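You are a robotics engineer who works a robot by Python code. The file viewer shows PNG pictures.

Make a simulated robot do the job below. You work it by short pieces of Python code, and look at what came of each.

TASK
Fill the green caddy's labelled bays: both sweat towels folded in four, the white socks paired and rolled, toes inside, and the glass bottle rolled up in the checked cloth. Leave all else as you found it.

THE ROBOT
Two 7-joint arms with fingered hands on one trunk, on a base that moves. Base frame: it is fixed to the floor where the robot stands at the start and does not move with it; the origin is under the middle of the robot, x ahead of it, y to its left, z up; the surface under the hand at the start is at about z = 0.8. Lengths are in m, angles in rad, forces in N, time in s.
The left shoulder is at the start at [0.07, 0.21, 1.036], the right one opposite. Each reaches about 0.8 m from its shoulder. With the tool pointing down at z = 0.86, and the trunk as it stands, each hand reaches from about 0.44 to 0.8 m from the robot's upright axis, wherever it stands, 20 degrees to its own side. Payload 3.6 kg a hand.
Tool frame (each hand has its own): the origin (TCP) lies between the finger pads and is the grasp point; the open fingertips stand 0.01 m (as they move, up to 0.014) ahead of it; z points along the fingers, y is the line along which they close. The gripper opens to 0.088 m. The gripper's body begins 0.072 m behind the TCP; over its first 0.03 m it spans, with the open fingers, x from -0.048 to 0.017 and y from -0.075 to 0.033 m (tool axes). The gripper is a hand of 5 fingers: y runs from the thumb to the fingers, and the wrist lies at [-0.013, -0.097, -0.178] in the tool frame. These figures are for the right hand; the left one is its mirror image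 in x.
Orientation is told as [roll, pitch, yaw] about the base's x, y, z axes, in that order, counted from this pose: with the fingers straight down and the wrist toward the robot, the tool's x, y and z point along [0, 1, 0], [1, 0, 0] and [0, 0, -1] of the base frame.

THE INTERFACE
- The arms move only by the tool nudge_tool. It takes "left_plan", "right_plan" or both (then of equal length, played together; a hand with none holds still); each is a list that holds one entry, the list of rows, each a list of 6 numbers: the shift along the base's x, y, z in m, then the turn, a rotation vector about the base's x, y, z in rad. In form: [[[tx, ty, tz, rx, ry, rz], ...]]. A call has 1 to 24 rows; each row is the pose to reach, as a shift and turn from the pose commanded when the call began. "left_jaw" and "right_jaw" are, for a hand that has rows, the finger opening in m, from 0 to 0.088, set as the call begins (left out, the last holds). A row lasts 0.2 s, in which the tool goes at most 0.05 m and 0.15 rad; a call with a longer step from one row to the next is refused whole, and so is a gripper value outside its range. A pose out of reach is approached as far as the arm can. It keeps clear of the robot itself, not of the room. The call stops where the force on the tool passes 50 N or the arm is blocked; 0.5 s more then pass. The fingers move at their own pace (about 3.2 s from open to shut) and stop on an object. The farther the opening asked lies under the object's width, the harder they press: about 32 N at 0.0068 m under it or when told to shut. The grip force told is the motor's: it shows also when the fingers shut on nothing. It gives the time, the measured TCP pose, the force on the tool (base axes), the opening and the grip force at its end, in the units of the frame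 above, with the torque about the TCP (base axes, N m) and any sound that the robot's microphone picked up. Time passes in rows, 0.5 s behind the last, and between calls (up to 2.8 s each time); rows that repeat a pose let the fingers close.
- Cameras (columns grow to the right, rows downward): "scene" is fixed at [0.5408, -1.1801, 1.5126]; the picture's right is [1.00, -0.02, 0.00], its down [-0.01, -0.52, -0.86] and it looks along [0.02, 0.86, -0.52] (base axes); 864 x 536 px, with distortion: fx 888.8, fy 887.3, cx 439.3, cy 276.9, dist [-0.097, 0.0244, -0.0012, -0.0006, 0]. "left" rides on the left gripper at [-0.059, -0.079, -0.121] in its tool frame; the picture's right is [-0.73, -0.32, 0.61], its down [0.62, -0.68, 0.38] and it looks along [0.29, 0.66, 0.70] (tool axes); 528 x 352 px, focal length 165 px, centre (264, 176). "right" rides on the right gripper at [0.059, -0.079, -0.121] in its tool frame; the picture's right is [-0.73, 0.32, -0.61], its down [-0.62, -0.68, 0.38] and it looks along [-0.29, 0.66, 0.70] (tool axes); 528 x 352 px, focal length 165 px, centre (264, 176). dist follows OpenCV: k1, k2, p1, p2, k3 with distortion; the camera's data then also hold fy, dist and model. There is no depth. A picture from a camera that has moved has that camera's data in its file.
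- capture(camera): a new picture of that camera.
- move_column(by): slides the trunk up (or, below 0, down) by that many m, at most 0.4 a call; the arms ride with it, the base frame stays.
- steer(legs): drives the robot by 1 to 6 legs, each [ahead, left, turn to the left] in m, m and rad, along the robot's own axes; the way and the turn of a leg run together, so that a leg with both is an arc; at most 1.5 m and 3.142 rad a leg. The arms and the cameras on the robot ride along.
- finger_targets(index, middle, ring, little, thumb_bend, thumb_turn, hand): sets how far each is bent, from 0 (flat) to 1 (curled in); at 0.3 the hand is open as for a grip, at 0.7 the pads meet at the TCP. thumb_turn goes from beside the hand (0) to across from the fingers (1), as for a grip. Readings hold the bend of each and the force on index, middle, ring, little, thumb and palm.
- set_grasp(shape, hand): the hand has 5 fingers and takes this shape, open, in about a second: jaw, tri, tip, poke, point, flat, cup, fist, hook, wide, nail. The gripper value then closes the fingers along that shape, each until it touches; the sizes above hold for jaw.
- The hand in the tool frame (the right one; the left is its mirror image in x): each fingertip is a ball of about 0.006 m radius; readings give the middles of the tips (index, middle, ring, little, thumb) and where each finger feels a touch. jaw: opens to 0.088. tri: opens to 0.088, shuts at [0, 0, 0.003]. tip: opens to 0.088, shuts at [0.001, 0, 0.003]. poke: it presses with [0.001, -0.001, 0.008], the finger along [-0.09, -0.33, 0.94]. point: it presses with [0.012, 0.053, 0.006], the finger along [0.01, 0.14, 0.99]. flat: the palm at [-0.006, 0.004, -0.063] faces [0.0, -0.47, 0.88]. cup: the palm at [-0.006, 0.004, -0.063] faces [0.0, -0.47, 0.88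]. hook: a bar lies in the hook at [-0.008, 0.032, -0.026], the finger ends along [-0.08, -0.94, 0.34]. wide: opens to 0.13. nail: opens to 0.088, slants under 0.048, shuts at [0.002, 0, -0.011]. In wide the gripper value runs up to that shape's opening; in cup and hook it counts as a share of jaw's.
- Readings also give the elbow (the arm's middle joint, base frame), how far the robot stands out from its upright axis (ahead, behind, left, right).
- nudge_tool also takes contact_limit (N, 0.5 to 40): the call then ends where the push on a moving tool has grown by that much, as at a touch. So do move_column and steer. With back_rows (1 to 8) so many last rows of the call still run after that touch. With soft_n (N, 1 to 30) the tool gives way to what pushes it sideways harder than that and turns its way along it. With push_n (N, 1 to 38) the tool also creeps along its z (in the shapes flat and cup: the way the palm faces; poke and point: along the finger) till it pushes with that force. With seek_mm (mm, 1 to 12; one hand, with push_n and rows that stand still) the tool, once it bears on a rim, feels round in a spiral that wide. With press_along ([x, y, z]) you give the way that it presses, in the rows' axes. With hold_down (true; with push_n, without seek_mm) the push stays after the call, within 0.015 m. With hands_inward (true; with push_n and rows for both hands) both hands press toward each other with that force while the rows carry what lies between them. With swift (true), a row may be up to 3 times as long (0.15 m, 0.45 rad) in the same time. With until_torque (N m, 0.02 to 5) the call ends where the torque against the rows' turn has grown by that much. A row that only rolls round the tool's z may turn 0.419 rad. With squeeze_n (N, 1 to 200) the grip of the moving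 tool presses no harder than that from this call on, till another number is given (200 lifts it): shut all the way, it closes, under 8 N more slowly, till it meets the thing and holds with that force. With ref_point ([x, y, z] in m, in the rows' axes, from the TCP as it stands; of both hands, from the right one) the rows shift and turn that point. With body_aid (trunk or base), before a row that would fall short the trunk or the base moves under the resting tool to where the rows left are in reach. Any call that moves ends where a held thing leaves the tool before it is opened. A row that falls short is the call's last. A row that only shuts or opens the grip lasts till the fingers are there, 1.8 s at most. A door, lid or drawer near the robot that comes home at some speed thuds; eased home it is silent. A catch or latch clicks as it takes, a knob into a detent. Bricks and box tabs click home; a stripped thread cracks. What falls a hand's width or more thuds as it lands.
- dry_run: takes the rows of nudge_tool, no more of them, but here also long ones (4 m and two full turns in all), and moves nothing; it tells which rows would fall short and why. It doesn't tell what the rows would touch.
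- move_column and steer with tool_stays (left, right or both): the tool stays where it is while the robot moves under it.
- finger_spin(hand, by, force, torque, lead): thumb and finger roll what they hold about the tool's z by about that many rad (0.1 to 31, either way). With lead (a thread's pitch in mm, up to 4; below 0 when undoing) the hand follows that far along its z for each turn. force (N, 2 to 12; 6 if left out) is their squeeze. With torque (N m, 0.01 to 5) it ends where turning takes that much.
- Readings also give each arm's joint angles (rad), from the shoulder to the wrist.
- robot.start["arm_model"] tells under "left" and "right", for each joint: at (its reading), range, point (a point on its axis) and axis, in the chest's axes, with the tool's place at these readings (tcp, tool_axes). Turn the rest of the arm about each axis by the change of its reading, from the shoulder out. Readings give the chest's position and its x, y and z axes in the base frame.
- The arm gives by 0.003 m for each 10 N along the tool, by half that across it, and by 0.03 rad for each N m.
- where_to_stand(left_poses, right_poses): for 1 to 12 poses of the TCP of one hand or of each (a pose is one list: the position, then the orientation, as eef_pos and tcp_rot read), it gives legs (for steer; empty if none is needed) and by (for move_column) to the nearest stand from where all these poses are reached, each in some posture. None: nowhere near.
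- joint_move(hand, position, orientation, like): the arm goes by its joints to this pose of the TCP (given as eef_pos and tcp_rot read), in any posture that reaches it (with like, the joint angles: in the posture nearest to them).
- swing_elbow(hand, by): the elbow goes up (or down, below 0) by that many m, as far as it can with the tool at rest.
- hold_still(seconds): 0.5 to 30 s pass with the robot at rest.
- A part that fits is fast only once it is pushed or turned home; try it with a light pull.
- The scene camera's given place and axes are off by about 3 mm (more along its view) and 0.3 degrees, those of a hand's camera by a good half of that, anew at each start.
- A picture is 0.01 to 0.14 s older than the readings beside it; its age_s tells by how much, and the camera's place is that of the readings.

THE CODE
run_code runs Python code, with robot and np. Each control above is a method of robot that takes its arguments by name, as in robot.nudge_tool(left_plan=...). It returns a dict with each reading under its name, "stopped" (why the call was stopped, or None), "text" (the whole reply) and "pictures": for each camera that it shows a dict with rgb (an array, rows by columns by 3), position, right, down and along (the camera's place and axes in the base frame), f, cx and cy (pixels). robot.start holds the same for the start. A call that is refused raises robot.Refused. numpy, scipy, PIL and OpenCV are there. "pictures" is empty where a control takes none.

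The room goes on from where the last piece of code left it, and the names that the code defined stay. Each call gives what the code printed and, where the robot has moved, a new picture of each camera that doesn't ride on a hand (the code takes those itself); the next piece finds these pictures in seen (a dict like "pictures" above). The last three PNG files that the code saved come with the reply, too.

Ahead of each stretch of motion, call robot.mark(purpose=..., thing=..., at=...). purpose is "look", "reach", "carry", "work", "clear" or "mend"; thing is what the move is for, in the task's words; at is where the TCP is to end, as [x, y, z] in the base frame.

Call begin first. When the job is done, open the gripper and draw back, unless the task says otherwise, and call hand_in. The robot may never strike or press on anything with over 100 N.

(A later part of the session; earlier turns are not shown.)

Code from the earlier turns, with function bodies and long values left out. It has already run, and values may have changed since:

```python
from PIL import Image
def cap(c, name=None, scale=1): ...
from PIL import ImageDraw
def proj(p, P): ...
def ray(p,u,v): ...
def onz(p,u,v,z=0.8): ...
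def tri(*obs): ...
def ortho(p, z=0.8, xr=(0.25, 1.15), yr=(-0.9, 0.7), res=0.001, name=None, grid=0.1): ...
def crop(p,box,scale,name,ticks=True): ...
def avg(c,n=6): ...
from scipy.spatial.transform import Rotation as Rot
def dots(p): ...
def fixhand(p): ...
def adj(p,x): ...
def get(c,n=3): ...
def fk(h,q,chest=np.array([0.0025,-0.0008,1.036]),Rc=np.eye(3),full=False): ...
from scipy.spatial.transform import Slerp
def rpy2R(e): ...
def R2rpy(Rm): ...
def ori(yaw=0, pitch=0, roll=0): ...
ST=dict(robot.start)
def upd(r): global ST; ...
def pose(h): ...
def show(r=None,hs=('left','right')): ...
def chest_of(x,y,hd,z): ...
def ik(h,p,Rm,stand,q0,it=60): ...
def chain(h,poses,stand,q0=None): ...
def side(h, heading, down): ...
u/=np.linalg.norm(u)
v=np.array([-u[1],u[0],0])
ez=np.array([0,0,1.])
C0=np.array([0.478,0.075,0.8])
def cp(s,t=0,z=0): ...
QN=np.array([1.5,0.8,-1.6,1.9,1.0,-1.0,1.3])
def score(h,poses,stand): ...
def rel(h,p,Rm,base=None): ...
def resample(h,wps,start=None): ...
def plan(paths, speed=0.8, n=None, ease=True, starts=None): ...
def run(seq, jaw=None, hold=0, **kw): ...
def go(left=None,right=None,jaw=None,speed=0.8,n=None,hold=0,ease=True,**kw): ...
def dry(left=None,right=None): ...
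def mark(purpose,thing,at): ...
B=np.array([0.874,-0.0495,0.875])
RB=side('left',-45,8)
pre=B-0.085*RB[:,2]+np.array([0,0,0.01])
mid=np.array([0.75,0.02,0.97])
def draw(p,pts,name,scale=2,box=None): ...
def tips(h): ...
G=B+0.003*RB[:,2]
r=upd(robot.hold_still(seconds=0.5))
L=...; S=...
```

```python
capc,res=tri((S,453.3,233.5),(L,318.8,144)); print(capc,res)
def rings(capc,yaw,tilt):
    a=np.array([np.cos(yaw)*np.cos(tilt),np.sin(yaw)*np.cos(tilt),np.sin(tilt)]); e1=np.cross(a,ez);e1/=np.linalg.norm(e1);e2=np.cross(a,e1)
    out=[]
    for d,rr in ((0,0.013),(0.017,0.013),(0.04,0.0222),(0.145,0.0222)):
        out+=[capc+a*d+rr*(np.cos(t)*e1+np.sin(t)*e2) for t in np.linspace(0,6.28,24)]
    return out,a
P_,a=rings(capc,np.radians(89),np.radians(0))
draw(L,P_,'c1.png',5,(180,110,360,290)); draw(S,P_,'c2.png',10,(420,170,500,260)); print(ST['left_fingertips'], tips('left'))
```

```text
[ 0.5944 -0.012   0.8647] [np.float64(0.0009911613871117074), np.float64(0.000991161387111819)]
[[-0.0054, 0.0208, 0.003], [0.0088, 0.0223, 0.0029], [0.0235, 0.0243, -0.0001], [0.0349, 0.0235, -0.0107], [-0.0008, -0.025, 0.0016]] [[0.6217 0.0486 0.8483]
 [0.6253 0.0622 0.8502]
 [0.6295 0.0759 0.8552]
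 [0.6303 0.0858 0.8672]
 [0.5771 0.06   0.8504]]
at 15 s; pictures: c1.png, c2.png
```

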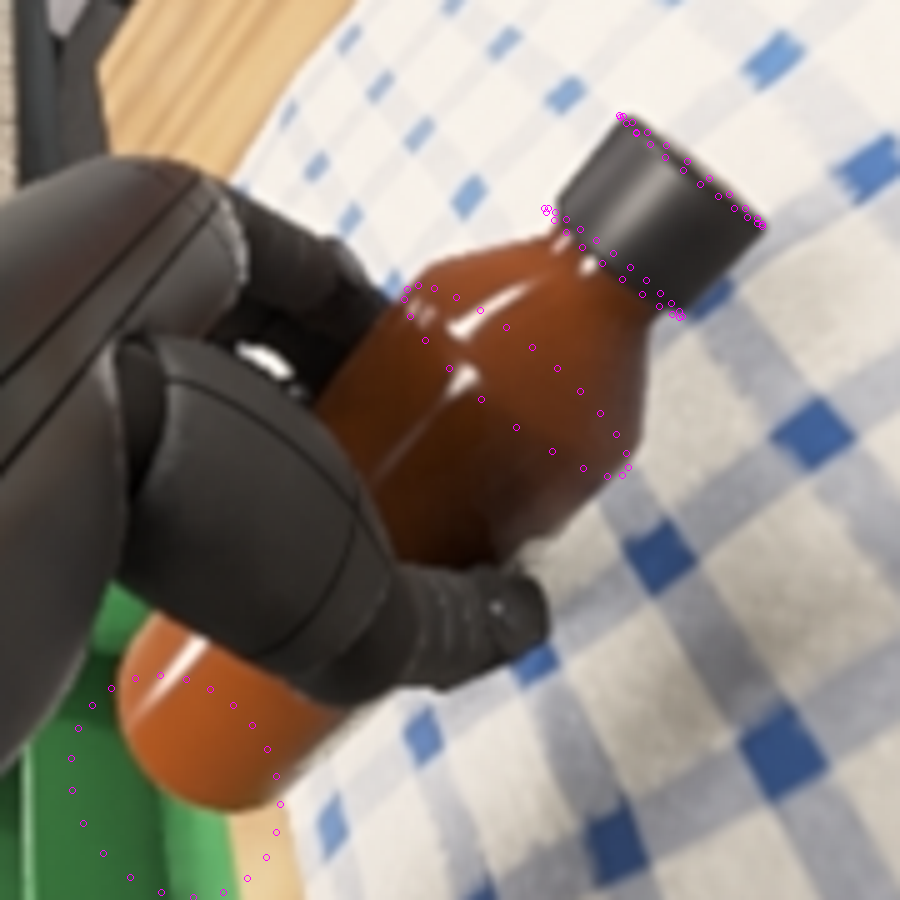

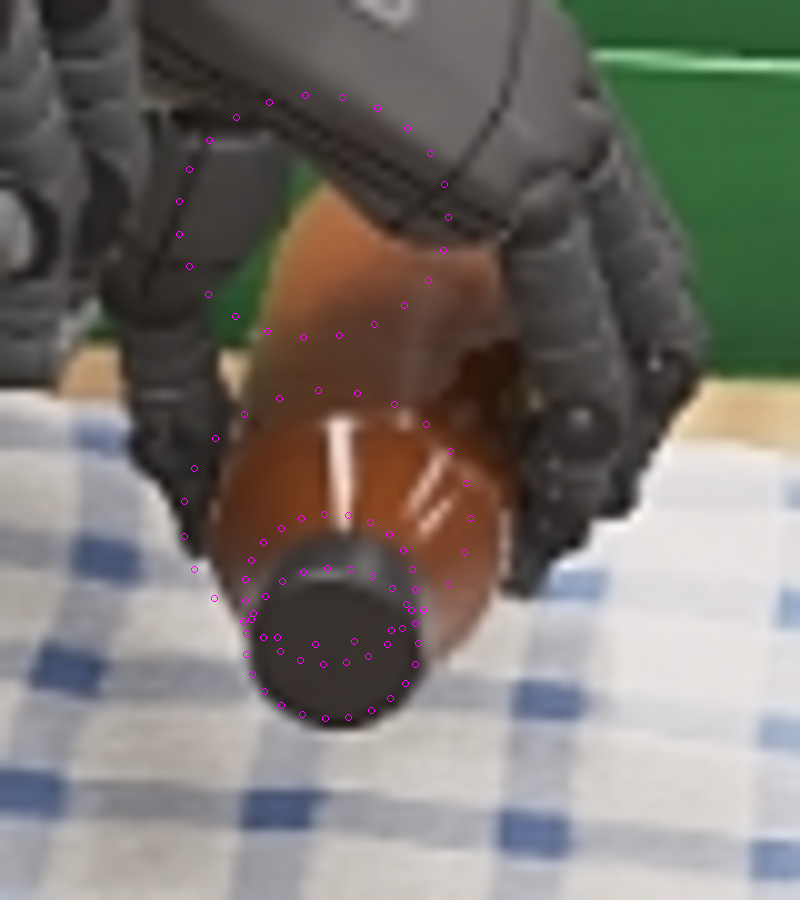

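```python
pp,Rm=pose('left'); R2=Rot.from_rotvec(ez*np.radians(-2)).as_matrix()@Rot.from_rotvec(u*np.radians(4)).as_matrix()@Rm
mark('carry','glass bottle',pp+[0,0,-0.037])
go(left=[(pp+[0,0,-0.026],R2),(pp+[0,0,-0.042],R2)],n=9,ease=False,contact_limit=4); show(hs=['left'])
pp,Rm=pose('left')
mark('clear','glass bottle',pp+[0,0.02,0.08])
run({'left':[(pp,Rm)]*6},jaw={'left':0.062}); show(hs=['left'])
L=get('left'); draw(L,[],'c1.png')
```

```text
STOP stopped in row 9 (left hand): the force on the tool changed by as much as was asked; the commanded pose now lies on the row's line, as far along as the tool got
t 17.4 stopped: stopped in row 9 (left hand): the force on the tool changed by as much as was asked; the commanded pose now lies on the row's line, as far along as the tool got base [0.077, -0.0095, -0.155] chest z 1.0878
  left [0.6015, 0.0562, 0.8138] [ 12.1   0.2 -11. ] F [-0.7, -0.1, -0.6] open 0.0312 grip 19.8 ff [8.6, 6.4, 1.9, 1.9, 18.5, 0.0] q [1.728, 0.663, -2.084, 2.042, 0.778, -1.262, 1.529] elb [0.458, 0.314, 1.114]
t 19.8 stopped: None base [0.077, -0.0095, -0.155] chest z 1.0878
  left [0.6013, 0.0566, 0.8142] [ 12.1   0.2 -11. ] F [-0.6, -0.8, 0.1] open 0.0636 grip 0.0 ff [0.1, 0.1, 0.1, 0.1, 0.0, 0.0] q [1.73, 0.665, -2.084, 2.044, 0.778, -1.26, 1.527] elb [0.458, 0.314, 1.114]
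at 20 s; pictures: scene, c1.png
```

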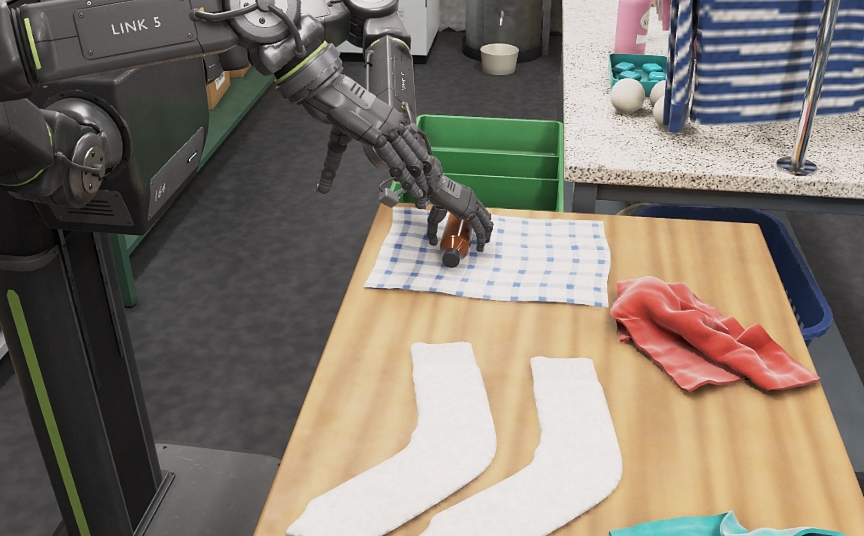

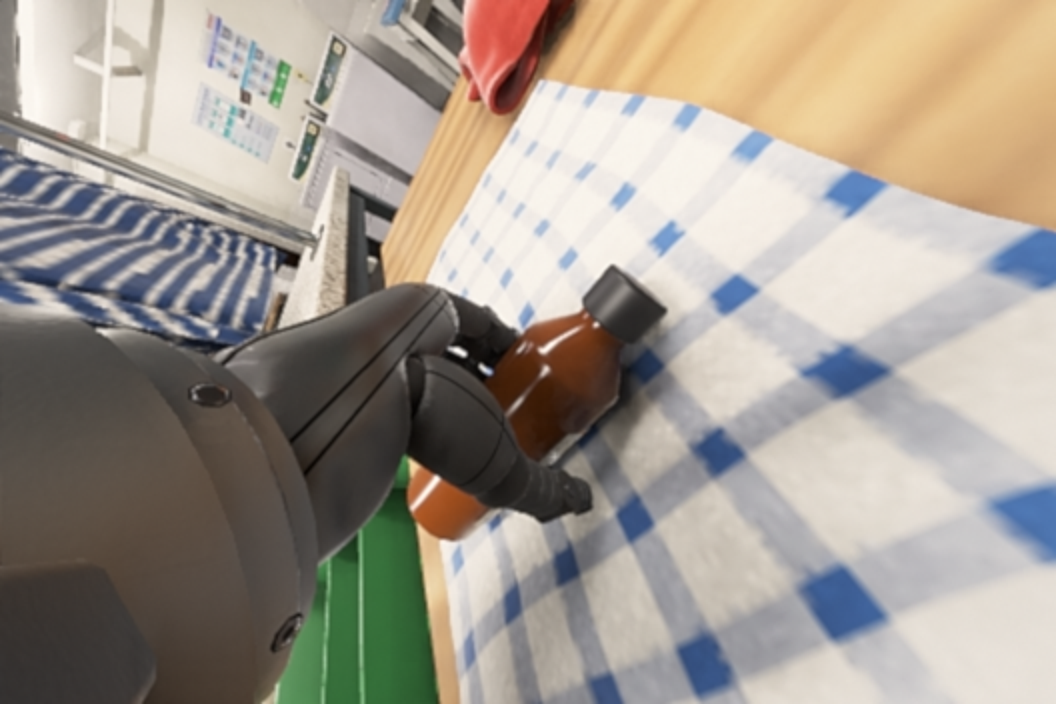

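```python
pp,Rm=pose('left')
RL=ori(-9-15); RR=ori(-9+15)
PLp=cp(0.040,0.088,0.0135); PRp=cp(0.038,-0.088,0.0135)
mark('reach','checked cloth',PLp+[0,0,0.04])
go(left=[(pp+[0,0,0.055],Rm),(cp(0.08,0.06,0.08),ori(-18,0,4)),(PLp+[0,0,0.04],RL)],speed=0.6); show(hs=['left'])
stand=(0.077,-0.0095,-9,1.087)
q,err,mg,el=ik('right',PRp+[0,0,0.1],RR,stand,QN); print(q,err,mg,el)
dry(left=[(PLp,RL),(cp(0.1,0.088,0.07),RL),(cp(0.21,0.088,0.04),RL)])
print(robot.dry_run(right_plan=[[rel('right',PRp+[0,0,0.1],RR),rel('right',PRp,RR)]])['text'])
```

```text
t 21.8 stopped: None base [0.077, -0.0095, -0.155] chest z 1.0884
  left [0.5309, 0.1561, 0.8529] [ -0.3  -0.1 -24.1] F [-0.6, -0.3, 0.9] open 0.0636 grip 0.1 ff [0.0, 0.0, 0.0, 0.0, 0.0, 0.0] q [1.902, 1.335, -2.162, 2.388, 0.862, -0.922, 1.042] elb [0.319, 0.462, 1.104]
[ 2.0414  0.1965 -1.9708  2.1057  1.1367 -1.1475  1.8065] 3.3388269040560863e-16 0.26620497845201907 [ 0.3835 -0.3039  1.2168]
every row is in reach
right hand would fall short: row 1, 2 (row 1: joint 1, 2 at its end (1 is at the shoulder); short by 0.109 m and 0.052 rad; another posture of the arm reaches the last pose; with body_aid the robot looks for a place from which the rows are in reach)
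right fingertips at the last pose, as now bent (base frame): [[0.549, -0.007, 0.812], [0.551, -0.021, 0.811], [0.553, -0.035, 0.814], [0.552, -0.048, 0.83], [0.451, -0.023, 0.813]]
at 22 s; pictures: scene
```

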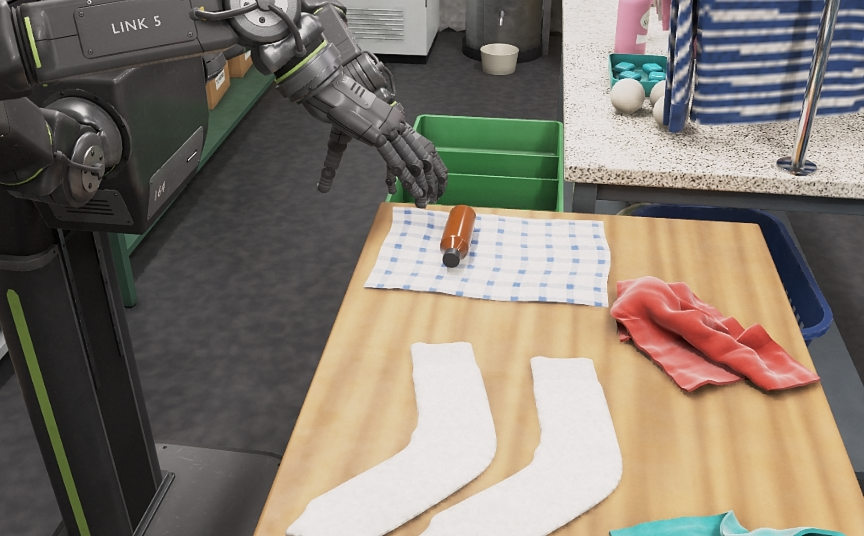

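```python
c,Rc=chest_of(*stand)
tgt=PRp+[0,-0.02,0.11]
for seed in (QN,np.array([1.2,0.6,-1.3,2.2,0.8,-1.2,1.5])):
    q,err,mg,el=ik('right',tgt,RR,stand,seed); print(q,err,mg,el)
q0=np.array(ST['right_joint angles'])
for a in np.linspace(0,1,11):
    t,T,P,A=fk('right',q0+(q-q0)*a,c,Rc,True); print(t.round(3),P[3].round(2),P[5].round(2),np.degrees(R2rpy(T)).round())
```

```text
[ 2.0588  0.2731 -1.966   2.1466  1.1471 -1.1459  1.7635] 4.3430777466528647e-16 0.267777972418374 [ 0.3745 -0.326   1.2201]
[ 2.0588  0.2731 -1.966   2.1466  1.1471 -1.146   1.7635] 2.702269390541693e-16 0.26776921481133087 [ 0.3745 -0.3261  1.2201]
[ 0.5   -0.388  1.129] [ 0.12 -0.47  1.27] [ 0.4  -0.39  1.31] [ 0. -0. -9.]
[ 0.477 -0.445  1.105] [ 0.09 -0.5   1.22] [ 0.37 -0.45  1.28] [ 10.  -0. -21.]
[ 0.47  -0.462  1.063] [ 0.07 -0.52  1.17] [ 0.36 -0.49  1.23] [ 21.   3. -27.]
[ 0.484 -0.439  1.021] [ 0.09 -0.53  1.11] [ 0.37 -0.49  1.18] [ 31.   8. -28.]
[ 0.509 -0.383  0.992] [ 0.12 -0.53  1.06] [ 0.4  -0.46  1.14] [ 38.  12. -25.]
[ 0.534 -0.303  0.979] [ 0.18 -0.52  1.04] [ 0.43 -0.4   1.12] [ 42.  14. -18.]
[ 0.545 -0.213  0.977] [ 0.24 -0.5   1.04] [ 0.46 -0.33  1.12] [ 42.  14. -10.]
[ 0.538 -0.128  0.976] [ 0.3  -0.47  1.06] [ 0.47 -0.24  1.13] [37. 13. -4.]
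[ 0.519 -0.064  0.966] [ 0.35 -0.43  1.1 ] [ 0.45 -0.16  1.13] [28. 10.  2.]
[ 0.503 -0.033  0.945] [ 0.37 -0.38  1.16] [ 0.43 -0.1   1.12] [15.  6.  5.]
[ 0.502 -0.038  0.924] [ 0.37 -0.33  1.22] [ 0.41 -0.06  1.1 ] [ 0. -0.  6.]
at 22 s; pictures: none, as the robot has not moved
```

```python
mark('reach','checked cloth',PRp)
upd(robot.joint_move(hand='right',position=list(map(float,tgt)),orientation=list(map(float,R2rpy(RR))),like=list(map(float,q)))); show()
L=get('left');R=get('right');S=get('scene')
def tipsat(p,Rm,op): return [p+Rm@np.array([0,s*(op/2+0.006),0.009]) for s in(-1,1)]
draw(L,tipsat(PLp,RL,0.04),'c1.png'); draw(R,tipsat(PRp,RR,0.04),'c2.png')
dry(right=[(PRp,RR),(cp(0.1,-0.088,0.07),RR),(cp(0.21,-0.088,0.04),RR)])
```

```text
t 25.9 stopped: None base [0.077, -0.0095, -0.155] chest z 1.0885
  left [0.5312, 0.1569, 0.8527] [ -0.3   0.  -24. ] F [-0.1, -0.2, 0.4] open 0.0636 grip 0.2 ff [0.0, 0.1, 0.0, 0.1, 0.1, 0.0] q [1.909, 1.335, -2.168, 2.389, 0.862, -0.922, 1.044] elb [0.319, 0.461, 1.105]
  right [0.5022, -0.0375, 0.9238] [-0.1 -0.1  5.8] F [-0.2, 0.3, 0.0] open 0.0878 grip 0.2 ff [0.1, 0.1, 0.0, 0.1, 0.0, 0.0] q [2.065, 0.269, -1.969, 2.145, 1.145, -1.145, 1.766] elb [0.371, -0.326, 1.222]
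every row is in reach
at 26 s; pictures: scene, c1.png, c2.png
```

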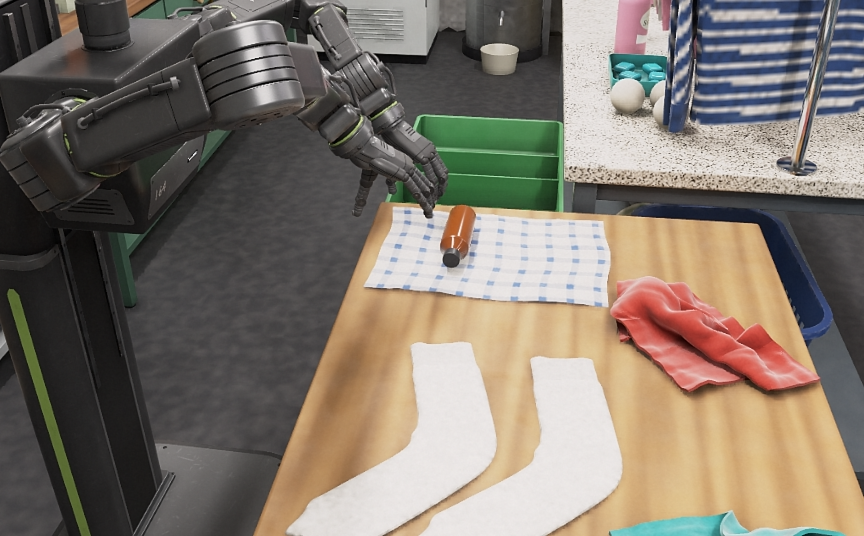

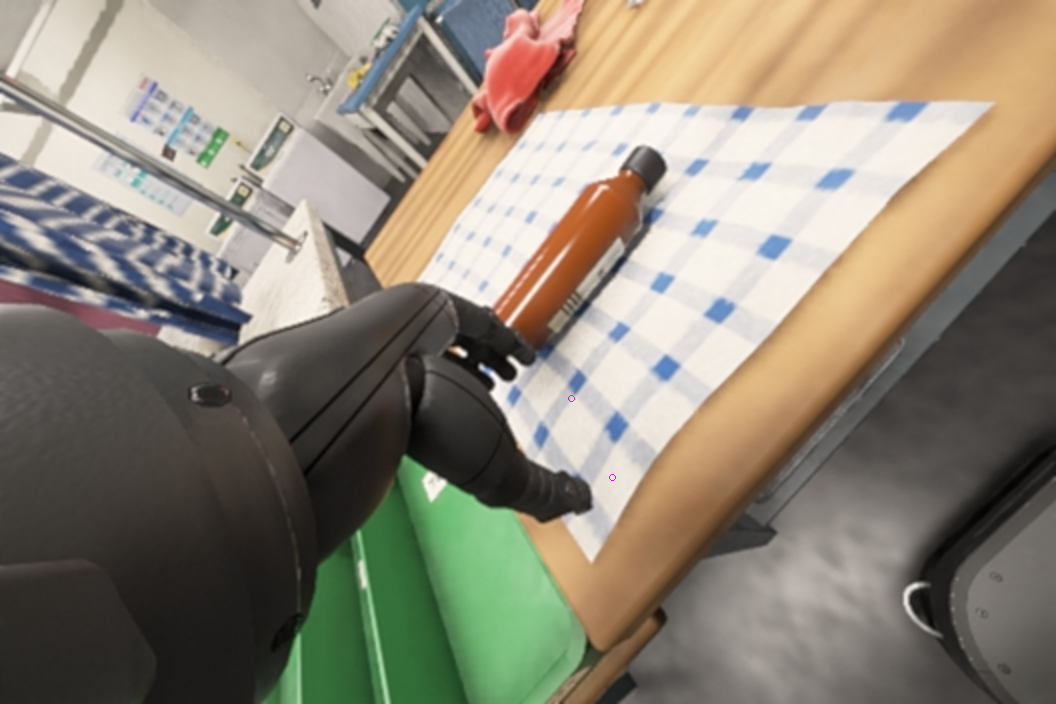

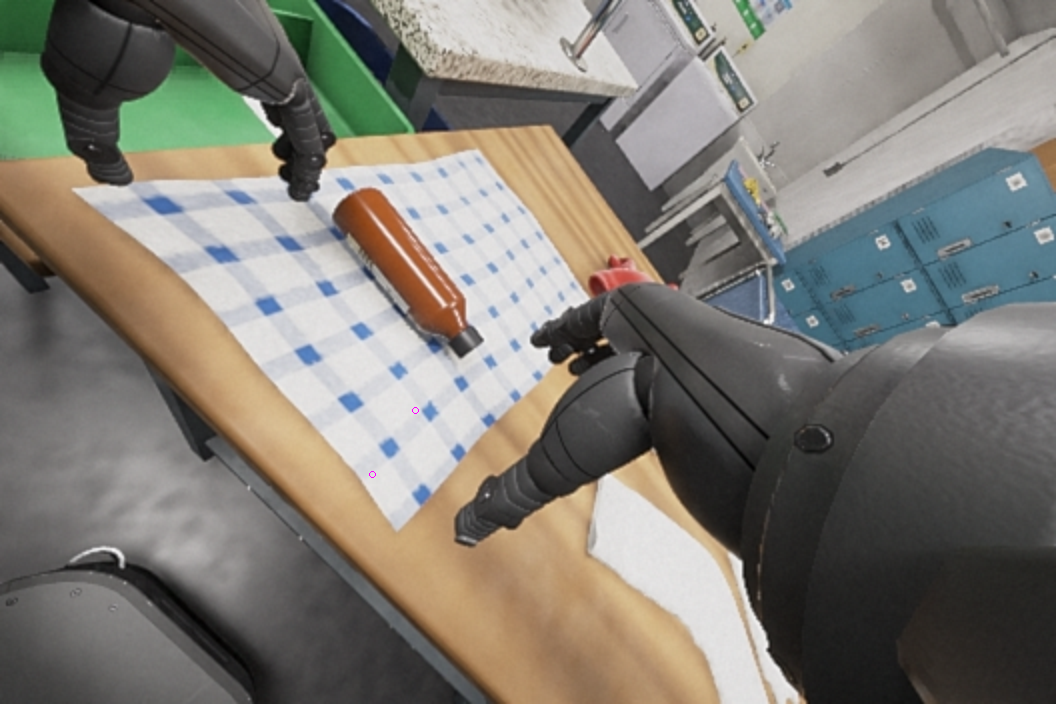

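```python
PRp=cp(0.042,-0.088,0.0135)
go(left=[(PLp+[0,0,0.02],RL),(PLp,RL)],right=[(PRp+[0,0,0.03],RR),(PRp,RR)],jaw={'left':0.04,'right':0.04},n=9); show()
mark('work','checked cloth',PLp+0.018*u)
run({'left':[(PLp,RL)]*5,'right':[(PRp,RR)]*5},push_n=6,squeeze_n=30); show()
```

```text
t 28.8 stopped: None base [0.077, -0.0095, -0.155] chest z 1.0861
  left [0.5315, 0.1554, 0.8136] [ -0.3   0.  -24. ] F [-0.2, -0.5, 0.3] open 0.0401 grip 0.0 ff [0.0, 0.1, 0.1, 0.0, 0.0, 0.0] q [1.74, 1.304, -2.131, 2.351, 0.71, -0.876, 1.121] elb [0.329, 0.457, 1.089]
  right [0.5054, -0.0188, 0.8136] [0.  0.1 6.3] F [-0.1, 0.4, 1.0] open 0.0393 grip 0.1 ff [0.0, 0.0, 0.0, 0.0, 0.0, 0.0] q [1.777, 0.157, -2.075, 2.044, 0.831, -1.169, 1.897] elb [0.407, -0.298, 1.135]
t 30.2 stopped: None base [0.077, -0.0095, -0.155] chest z 1.0863
  left [0.5308, 0.1549, 0.8104] [  0.2  -0.2 -24. ] F [1.1, -0.3, 7.4] open 0.039 grip 0.1 ff [0.0, 0.0, 0.0, 0.1, 0.1, 0.0] q [1.724, 1.297, -2.131, 2.351, 0.682, -0.881, 1.138] elb [0.331, 0.455, 1.087]
  right [0.505, -0.0186, 0.8104] [0.  0.1 5.8] F [0.7, 0.9, 6.3] open 0.0393 grip 0.0 ff [0.1, 0.0, 0.1, 0.1, 0.0, 0.0] q [1.766, 0.152, -2.077, 2.037, 0.826, -1.175, 1.904] elb [0.408, -0.297, 1.132]
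at 30 s; pictures: scene
```

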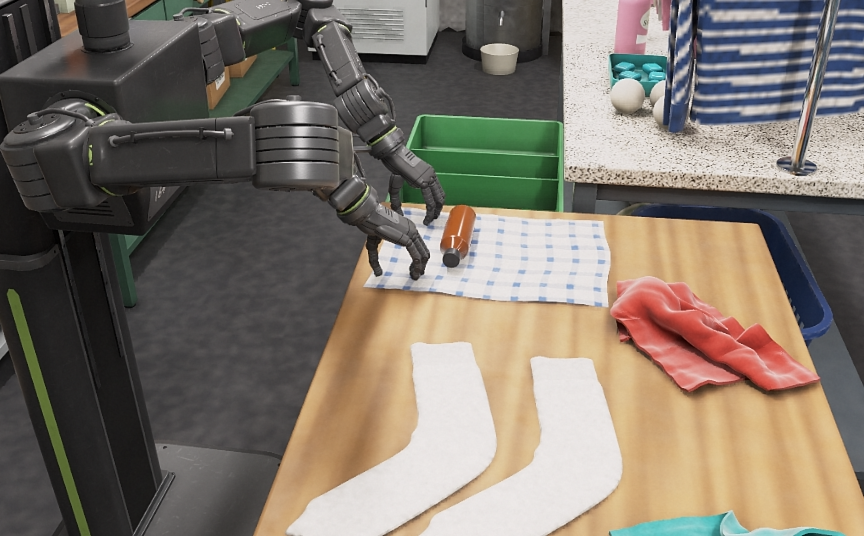

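```python
def closeon(hs,shift=0.0,rows=9,push=6,extra=2,**kw):
    seq={}
    for h in hs:
        p,Rm=pose(h); d=Rm[:,1].copy(); d[2]=0; d/=np.linalg.norm(d)
        sh=shift[h] if isinstance(shift,dict) else shift
        seq[h]=[(p+d*sh*min(1,(i+1)/rows),Rm) for i in range(rows+extra)]
    if push: kw['push_n']=push
    return run(seq,jaw={h:0.0 for h in hs},**kw)
closeon(['left','right'],0.015); show()
L=get('left');R=get('right');S=get('scene')
draw(L,[],'c1.png'); draw(R,[],'c2.png'); draw(S,[],'c3.png',5,(340,160,560,310))
```

```text
t 32.9 stopped: None base [0.077, -0.0095, -0.155] chest z 1.0861
  left [0.5446, 0.1488, 0.8111] [  0.2  -0.3 -24. ] F [-1.6, -0.8, 3.9] open 0.0 grip 29.6 ff [0.0, 0.0, 0.0, 0.0, 0.0, 0.0] q [1.721, 1.25, -2.114, 2.304, 0.707, -0.871, 1.138] elb [0.343, 0.448, 1.089]
  right [0.5203, -0.0167, 0.8114] [0.  0.  5.8] F [-0.9, 1.2, 6.7] open 0.0 grip 30.0 ff [0.1, 0.0, 0.1, 0.0, 0.1, 0.0] q [1.763, 0.148, -2.072, 1.981, 0.843, -1.147, 1.861] elb [0.408, -0.296, 1.131]
at 33 s; pictures: scene, c1.png, c2.png, c3.png
```

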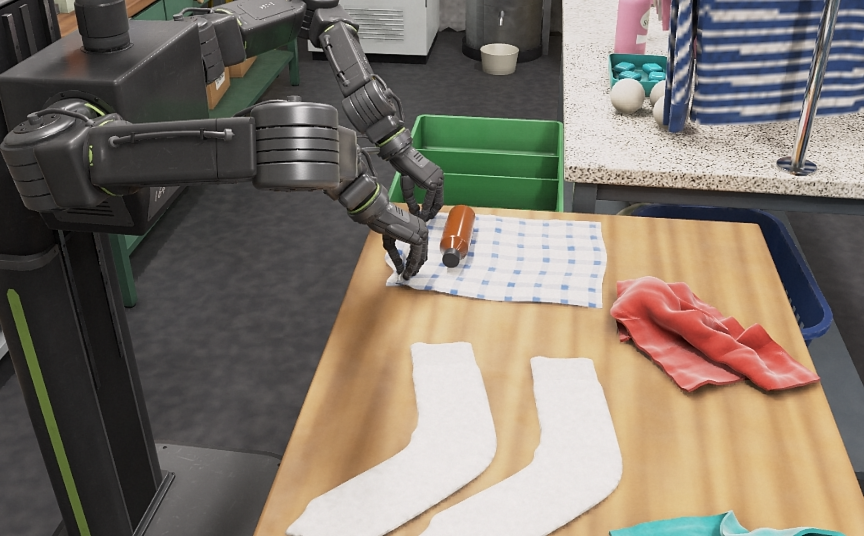

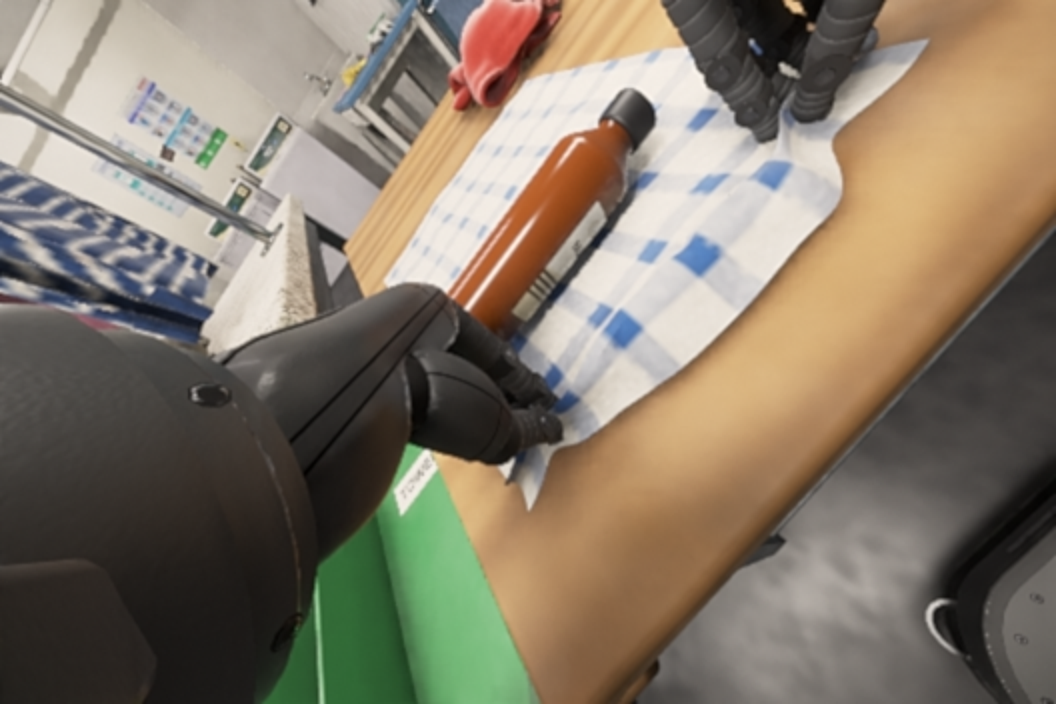

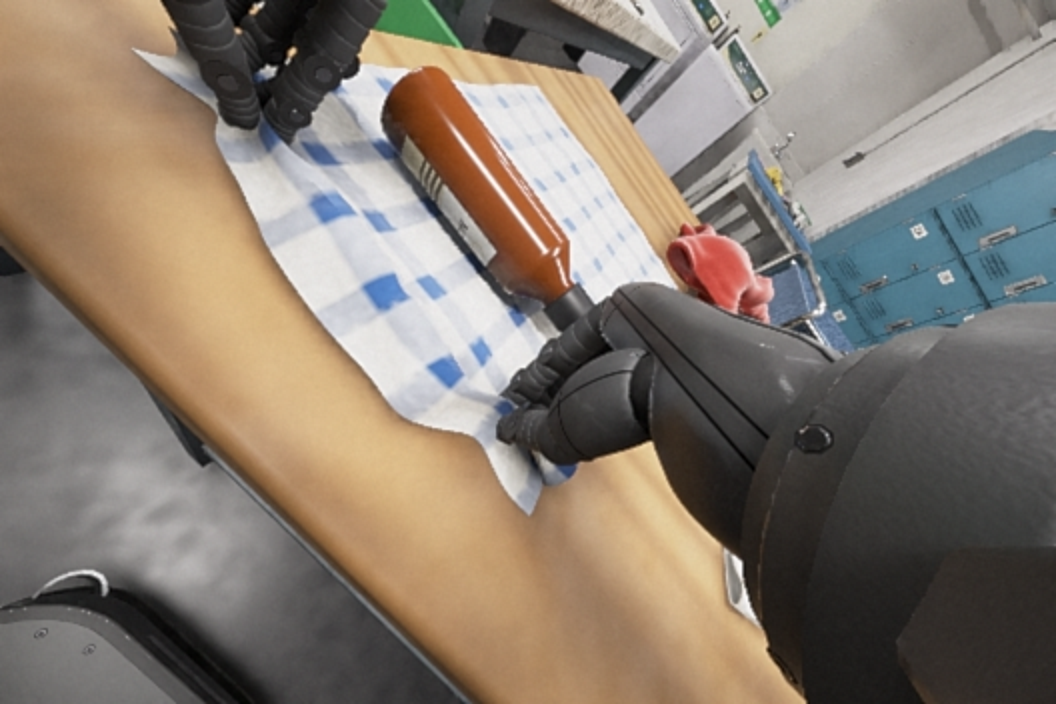

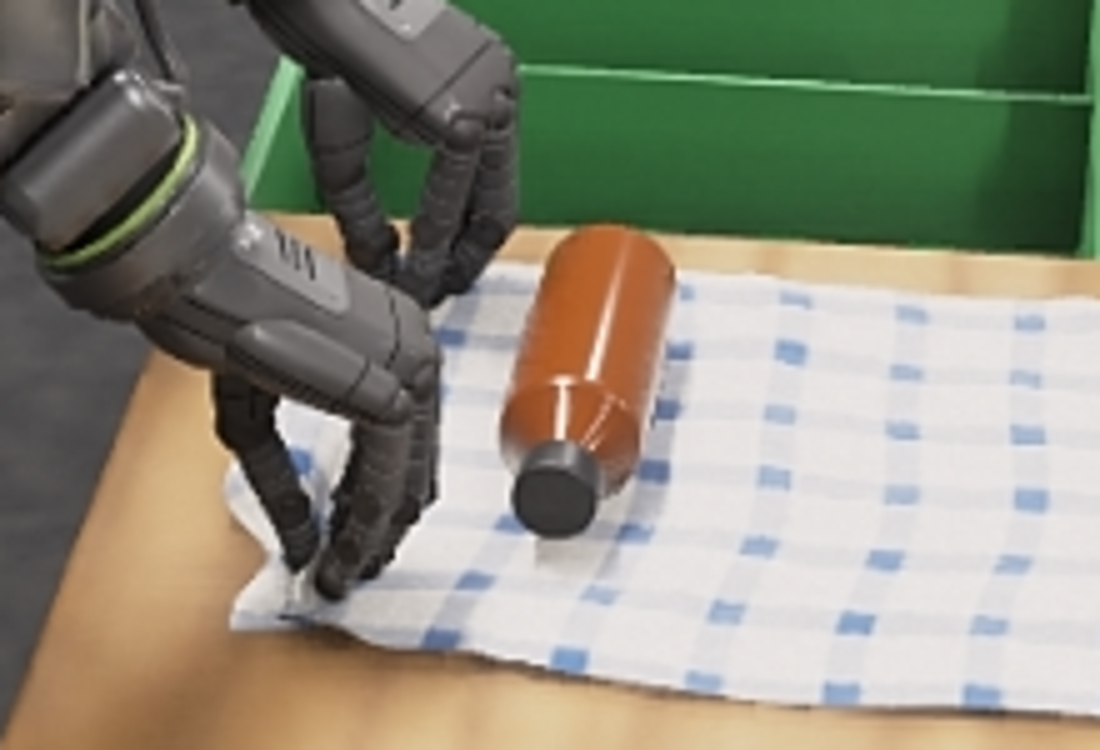

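```python
def st(p): d=np.array(p)-C0; return np.array([d@u,d@v,d[2]])
pl,_=pose('left'); pr,_=pose('right'); print(st(pl),st(pr))
tl,tr=st(pl)[1]+0.002,st(pr)[1]-0.002
path=[(0.058,0.025),(0.075,0.05),(0.105,0.063),(0.15,0.062)]
mark('work','checked cloth',cp(0.15,tl,0.062))
go(left=[(cp(s,tl,z),RL) for s,z in path],right=[(cp(s,tr,z),RR) for s,z in path],n=14); show()
def look3(box=(340,150,640,330),sc=4):
    global L,R,S
    L=get('left');R=get('right');S=get('scene')
    draw(L,[],'c1.png'); draw(R,[],'c2.png'); draw(S,[],'c3.png',sc,box)
look3()
```

```text
[0.0543 0.0833 0.0111] [ 0.0561 -0.084   0.0114]
t 36.2 stopped: None base [0.077, -0.0095, -0.155] chest z 1.0882
  left [0.6396, 0.1355, 0.8595] [ -0.1   0.3 -24. ] F [-1.0, -2.7, 0.9] open 0.0 grip 30.0 ff [0.0, 0.1, 0.1, 0.1, 0.0, 0.1] q [1.817, 1.063, -2.033, 1.972, 1.087, -0.815, 0.876] elb [0.387, 0.413, 1.118]
  right [0.613, -0.0334, 0.8591] [0.  0.1 5.8] F [-0.3, 2.6, 0.5] open 0.0 grip 30.2 ff [0.0, 0.0, 0.0, 0.1, 0.1, 0.0] q [1.822, 0.173, -2.023, 1.686, 1.072, -0.984, 1.51] elb [0.403, -0.302, 1.152]
at 36 s; pictures: scene, c1.png, c2.png, c3.png
```

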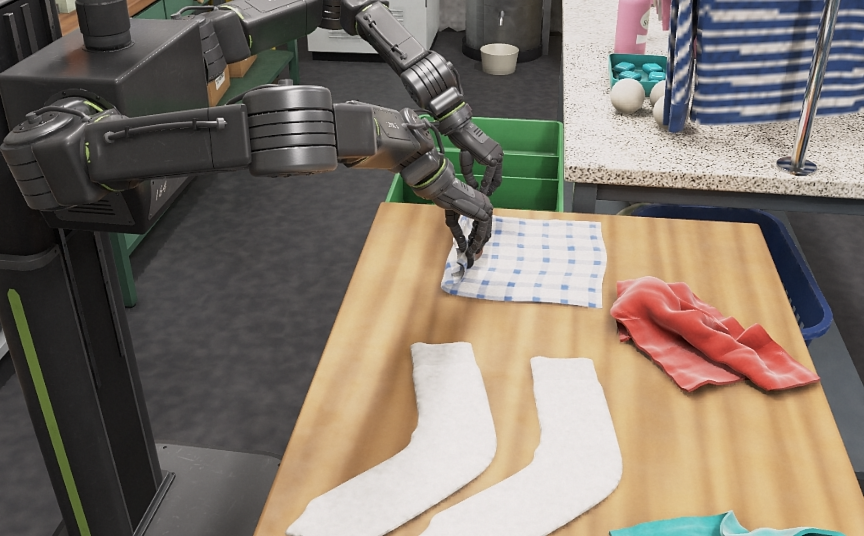

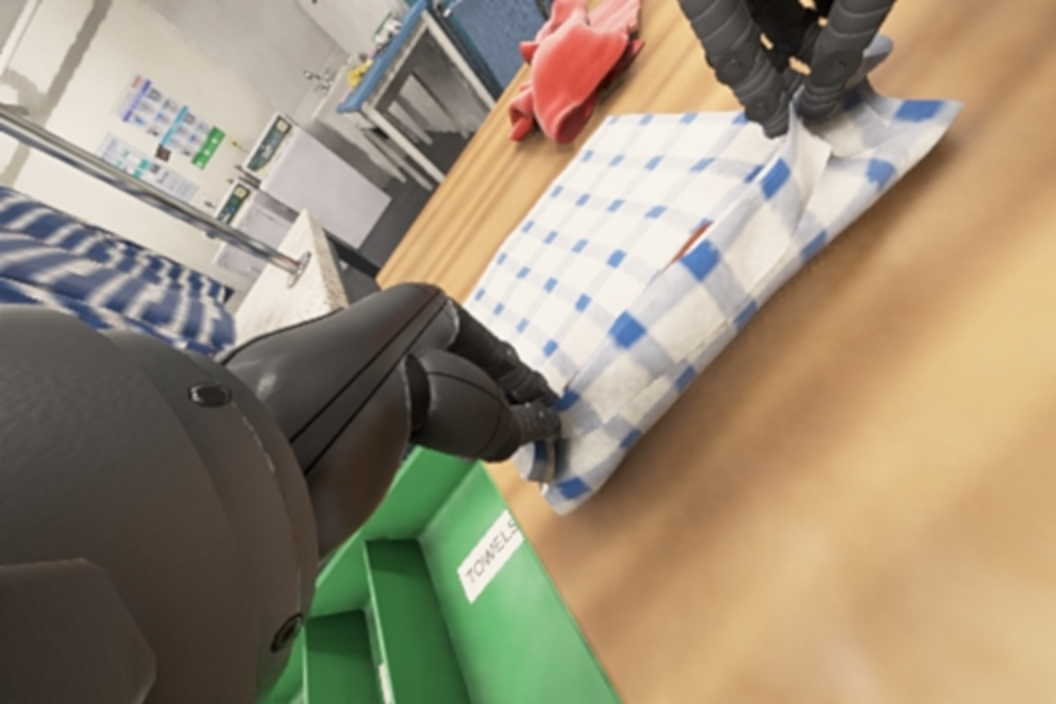

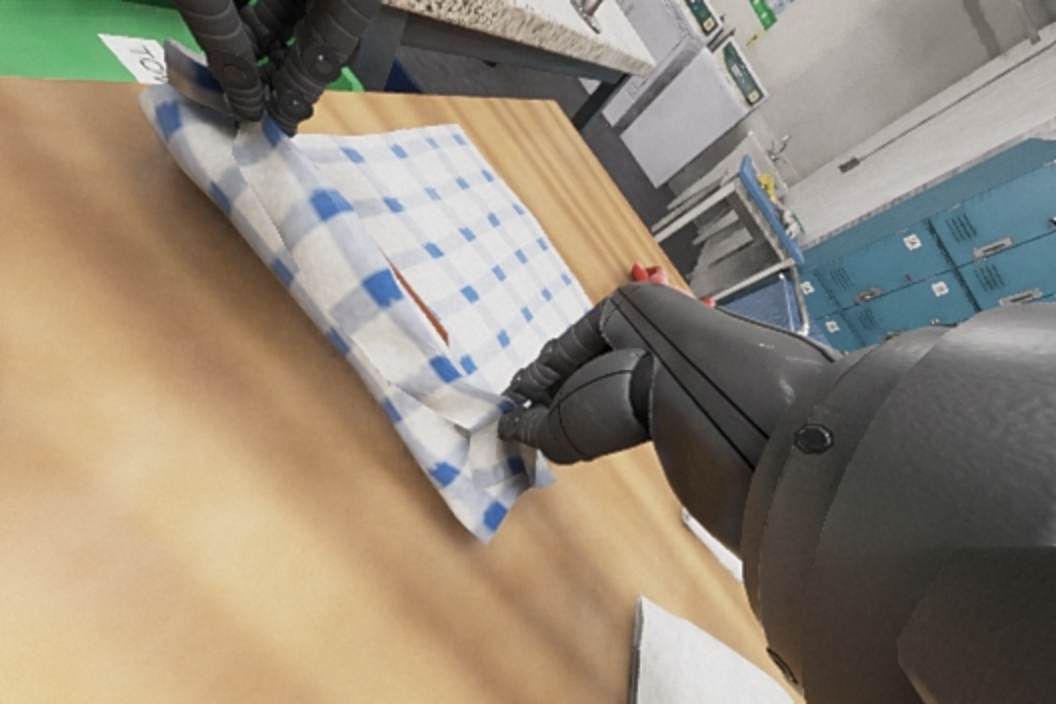

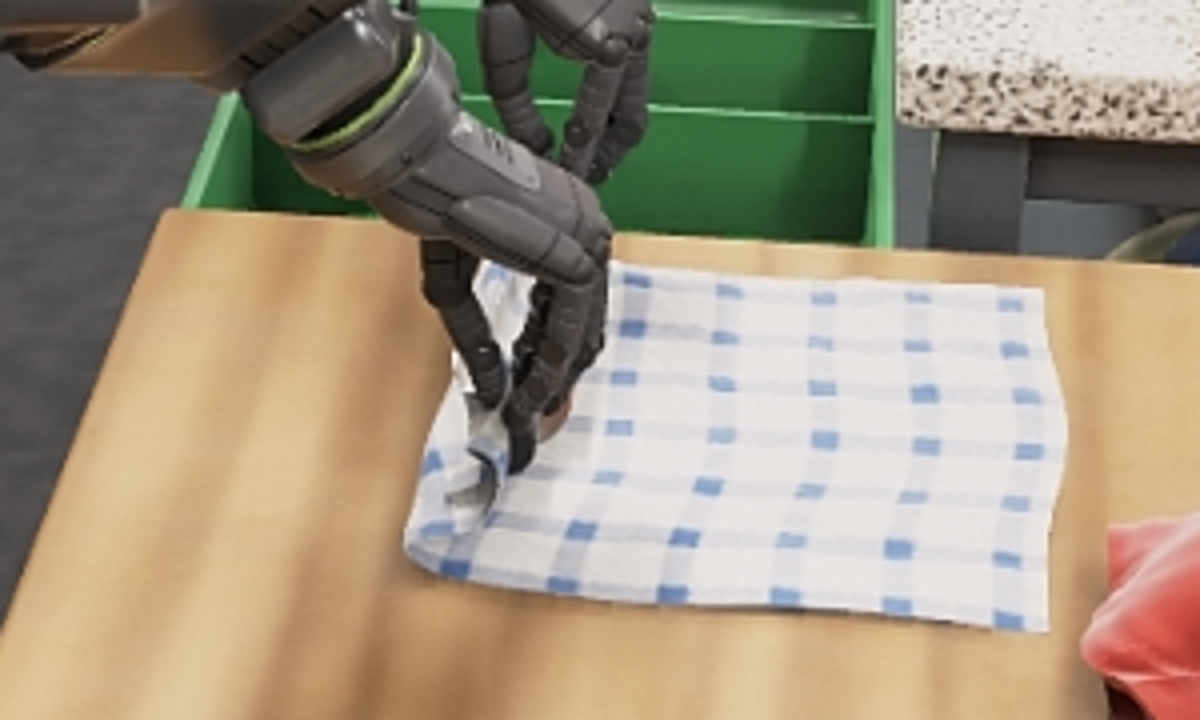

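```python
tl-=0.003; tr+=0.003
path=[(0.185,0.058),(0.204,0.043),(0.209,0.028)]
mark('work','checked cloth',cp(0.209,tl,0.028))
go(left=[(cp(s,tl,z),RL) for s,z in path],right=[(cp(s,tr,z),RR) for s,z in path],n=10); show()
look3()
```

```text
t 38.6 stopped: None base [0.077, -0.0095, -0.155] chest z 1.0874
  left [0.6979, 0.1235, 0.8288] [  0.   0. -24.] F [0.8, -0.7, 1.9] open 0.0 grip 30.1 ff [0.0, 0.0, 0.0, 0.0, 0.0, 0.0] q [1.728, 0.897, -2.037, 1.693, 1.15, -0.691, 0.794] elb [0.422, 0.375, 1.108]
  right [0.6719, -0.0393, 0.8288] [ 0.  -0.1  6.2] F [0.4, 1.0, 1.7] open 0.0 grip 29.9 ff [0.1, 0.0, 0.1, 0.1, 0.0, 0.0] q [1.723, 0.098, -2.051, 1.389, 1.124, -0.857, 1.325] elb [0.413, -0.28, 1.121]
at 39 s; pictures: scene, c1.png, c2.png, c3.png
```

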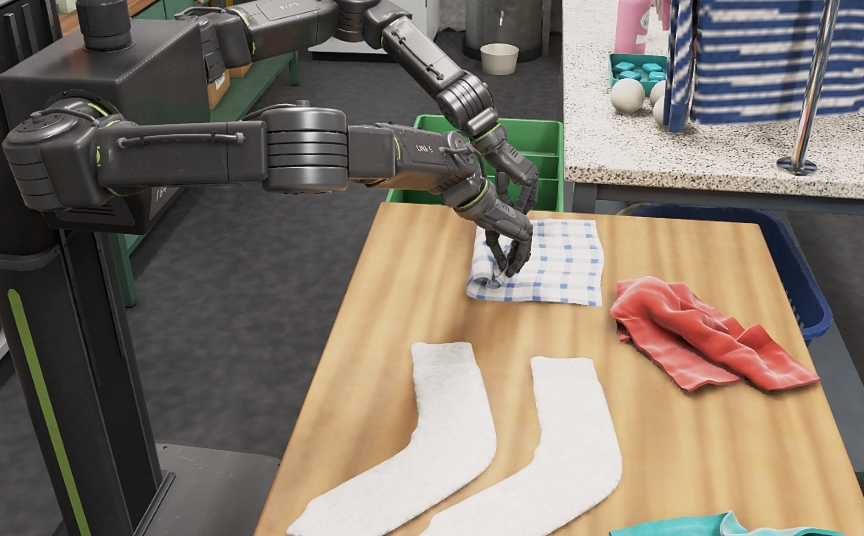

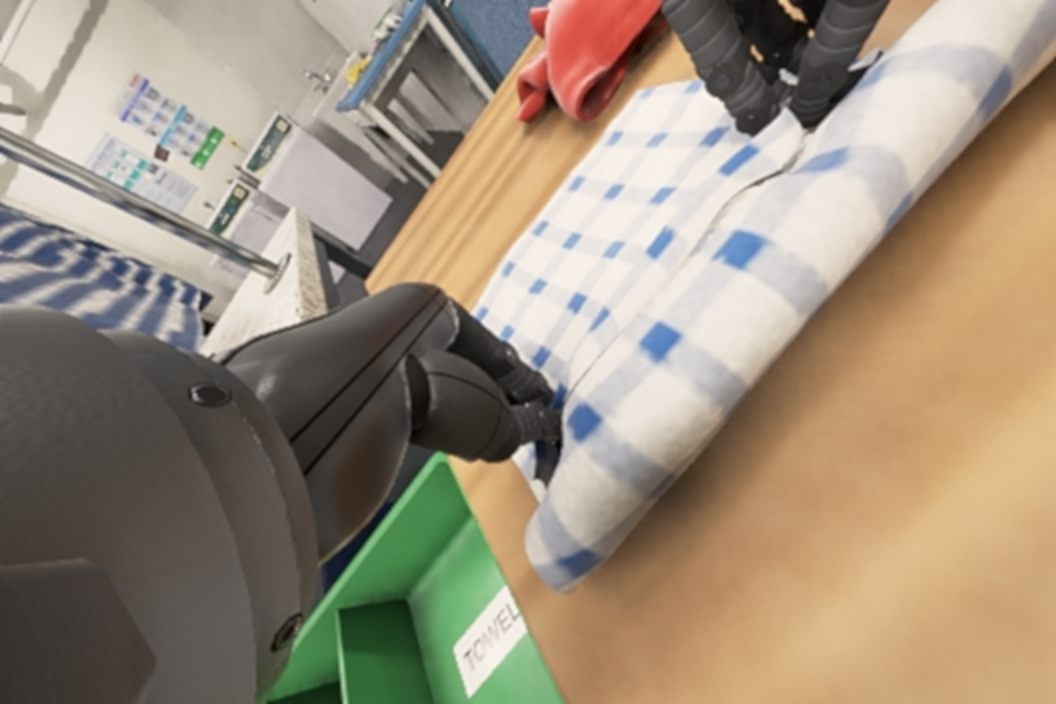

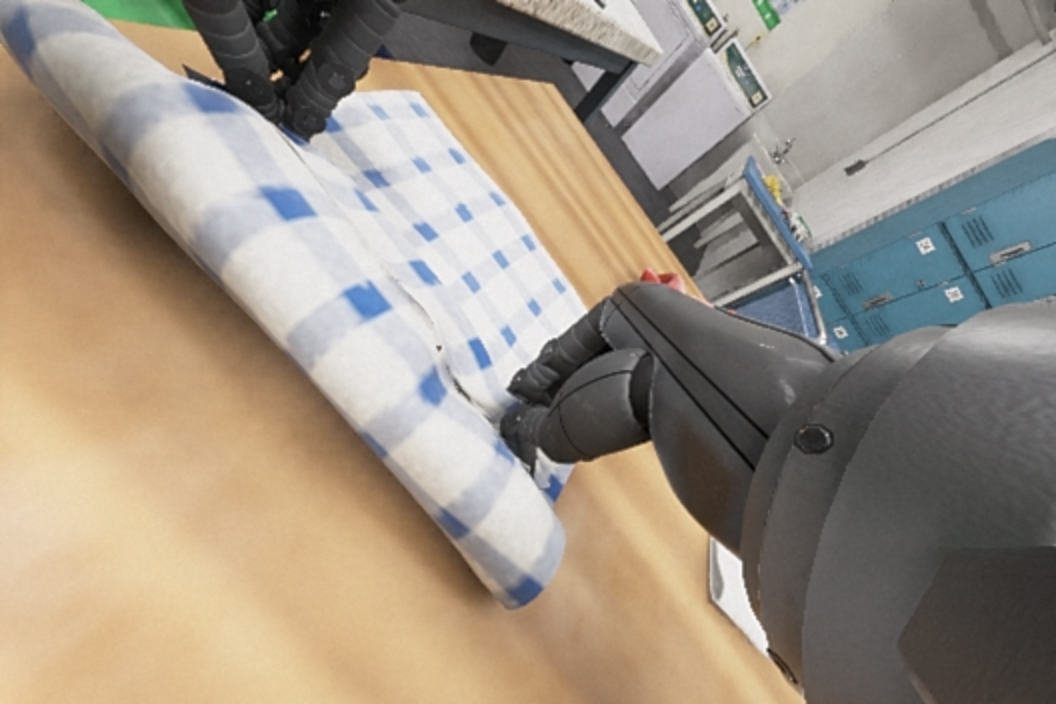

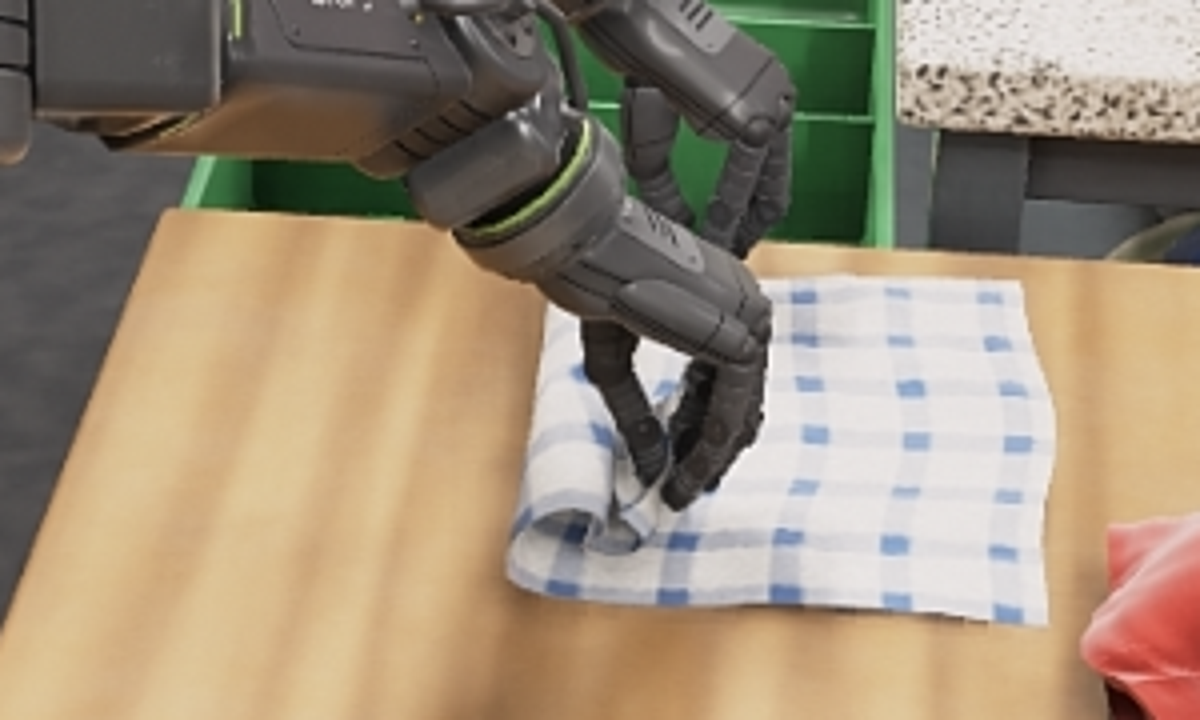

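```python
pl,_=pose('left'); pr,_=pose('right')
mark('clear','checked cloth',pl+[0.012,0,0.07])
run({'left':[(pl+u*0.012*min(1,(i+1)/5),RL) for i in range(5)],'right':[(pr+u*0.012*min(1,(i+1)/5),RR) for i in range(5)]},jaw={'left':0.026,'right':0.026})
pl,_=pose('left'); pr,_=pose('right')
RF=ori(-9,22)
go(left=[(pl+[0.004,0,0.035],RL),(pl+[-0.02,-0.02,0.075],ori(-18,8)),(cp(0.13,0,0.11),RF)],right=[(pr+[0.004,0,0.035],RR),(pr+[-0.04,-0.06,0.1],RR),((0.5,-0.3,1.0),ori(0))],speed=0.8)
mark('reach','glass bottle in the checked cloth',cp(0.1,0,0.04))
upd(robot.set_grasp(shape='flat',hand='left')); show(); print(ST['left_fingertips'], ST['left_bend']); print(tips('left'))
look3()
```

```text
t 44.6 stopped: None base [0.077, -0.0095, -0.155] chest z 1.088
  left [0.6063, 0.0545, 0.9103] [  0.4 -22.   -9.3] F [-0.1, -0.3, 0.3] open 0.0806 grip 0.0 ff [0.1, 0.0, 0.1, 0.1, 0.0, 0.0] q [1.735, 0.895, -1.937, 2.316, 0.415, -1.318, 1.698] elb [0.423, 0.374, 1.113]
  right [0.4998, -0.3002, 0.9993] [ 0.4  0.  -0.1] F [0.1, 0.3, 0.7] open 0.0264 grip 0.0 ff [0.1, 0.0, 0.0, 0.1, 0.0, 0.0] q [2.279, 1.157, -2.046, 2.236, 1.377, -1.143, 0.974] elb [0.187, -0.514, 1.174]
[[-0.0092, 0.0765, -0.0156], [0.0094, 0.0835, -0.0108], [0.0267, 0.0786, -0.0172], [0.0451, 0.0608, -0.0274], [-0.0393, 0.0449, -0.0397]] [0.04, 0.05, 0.03, 0.06, 0.33, 0.08]
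[[0.6691 0.0348 0.9534]
 [0.6802 0.0519 0.9517]
 [0.6761 0.07   0.9559]
 [0.6589 0.0914 0.9588]
 [0.6264 0.0111 0.9637]]
at 45 s; pictures: scene, c1.png, c2.png, c3.png
```

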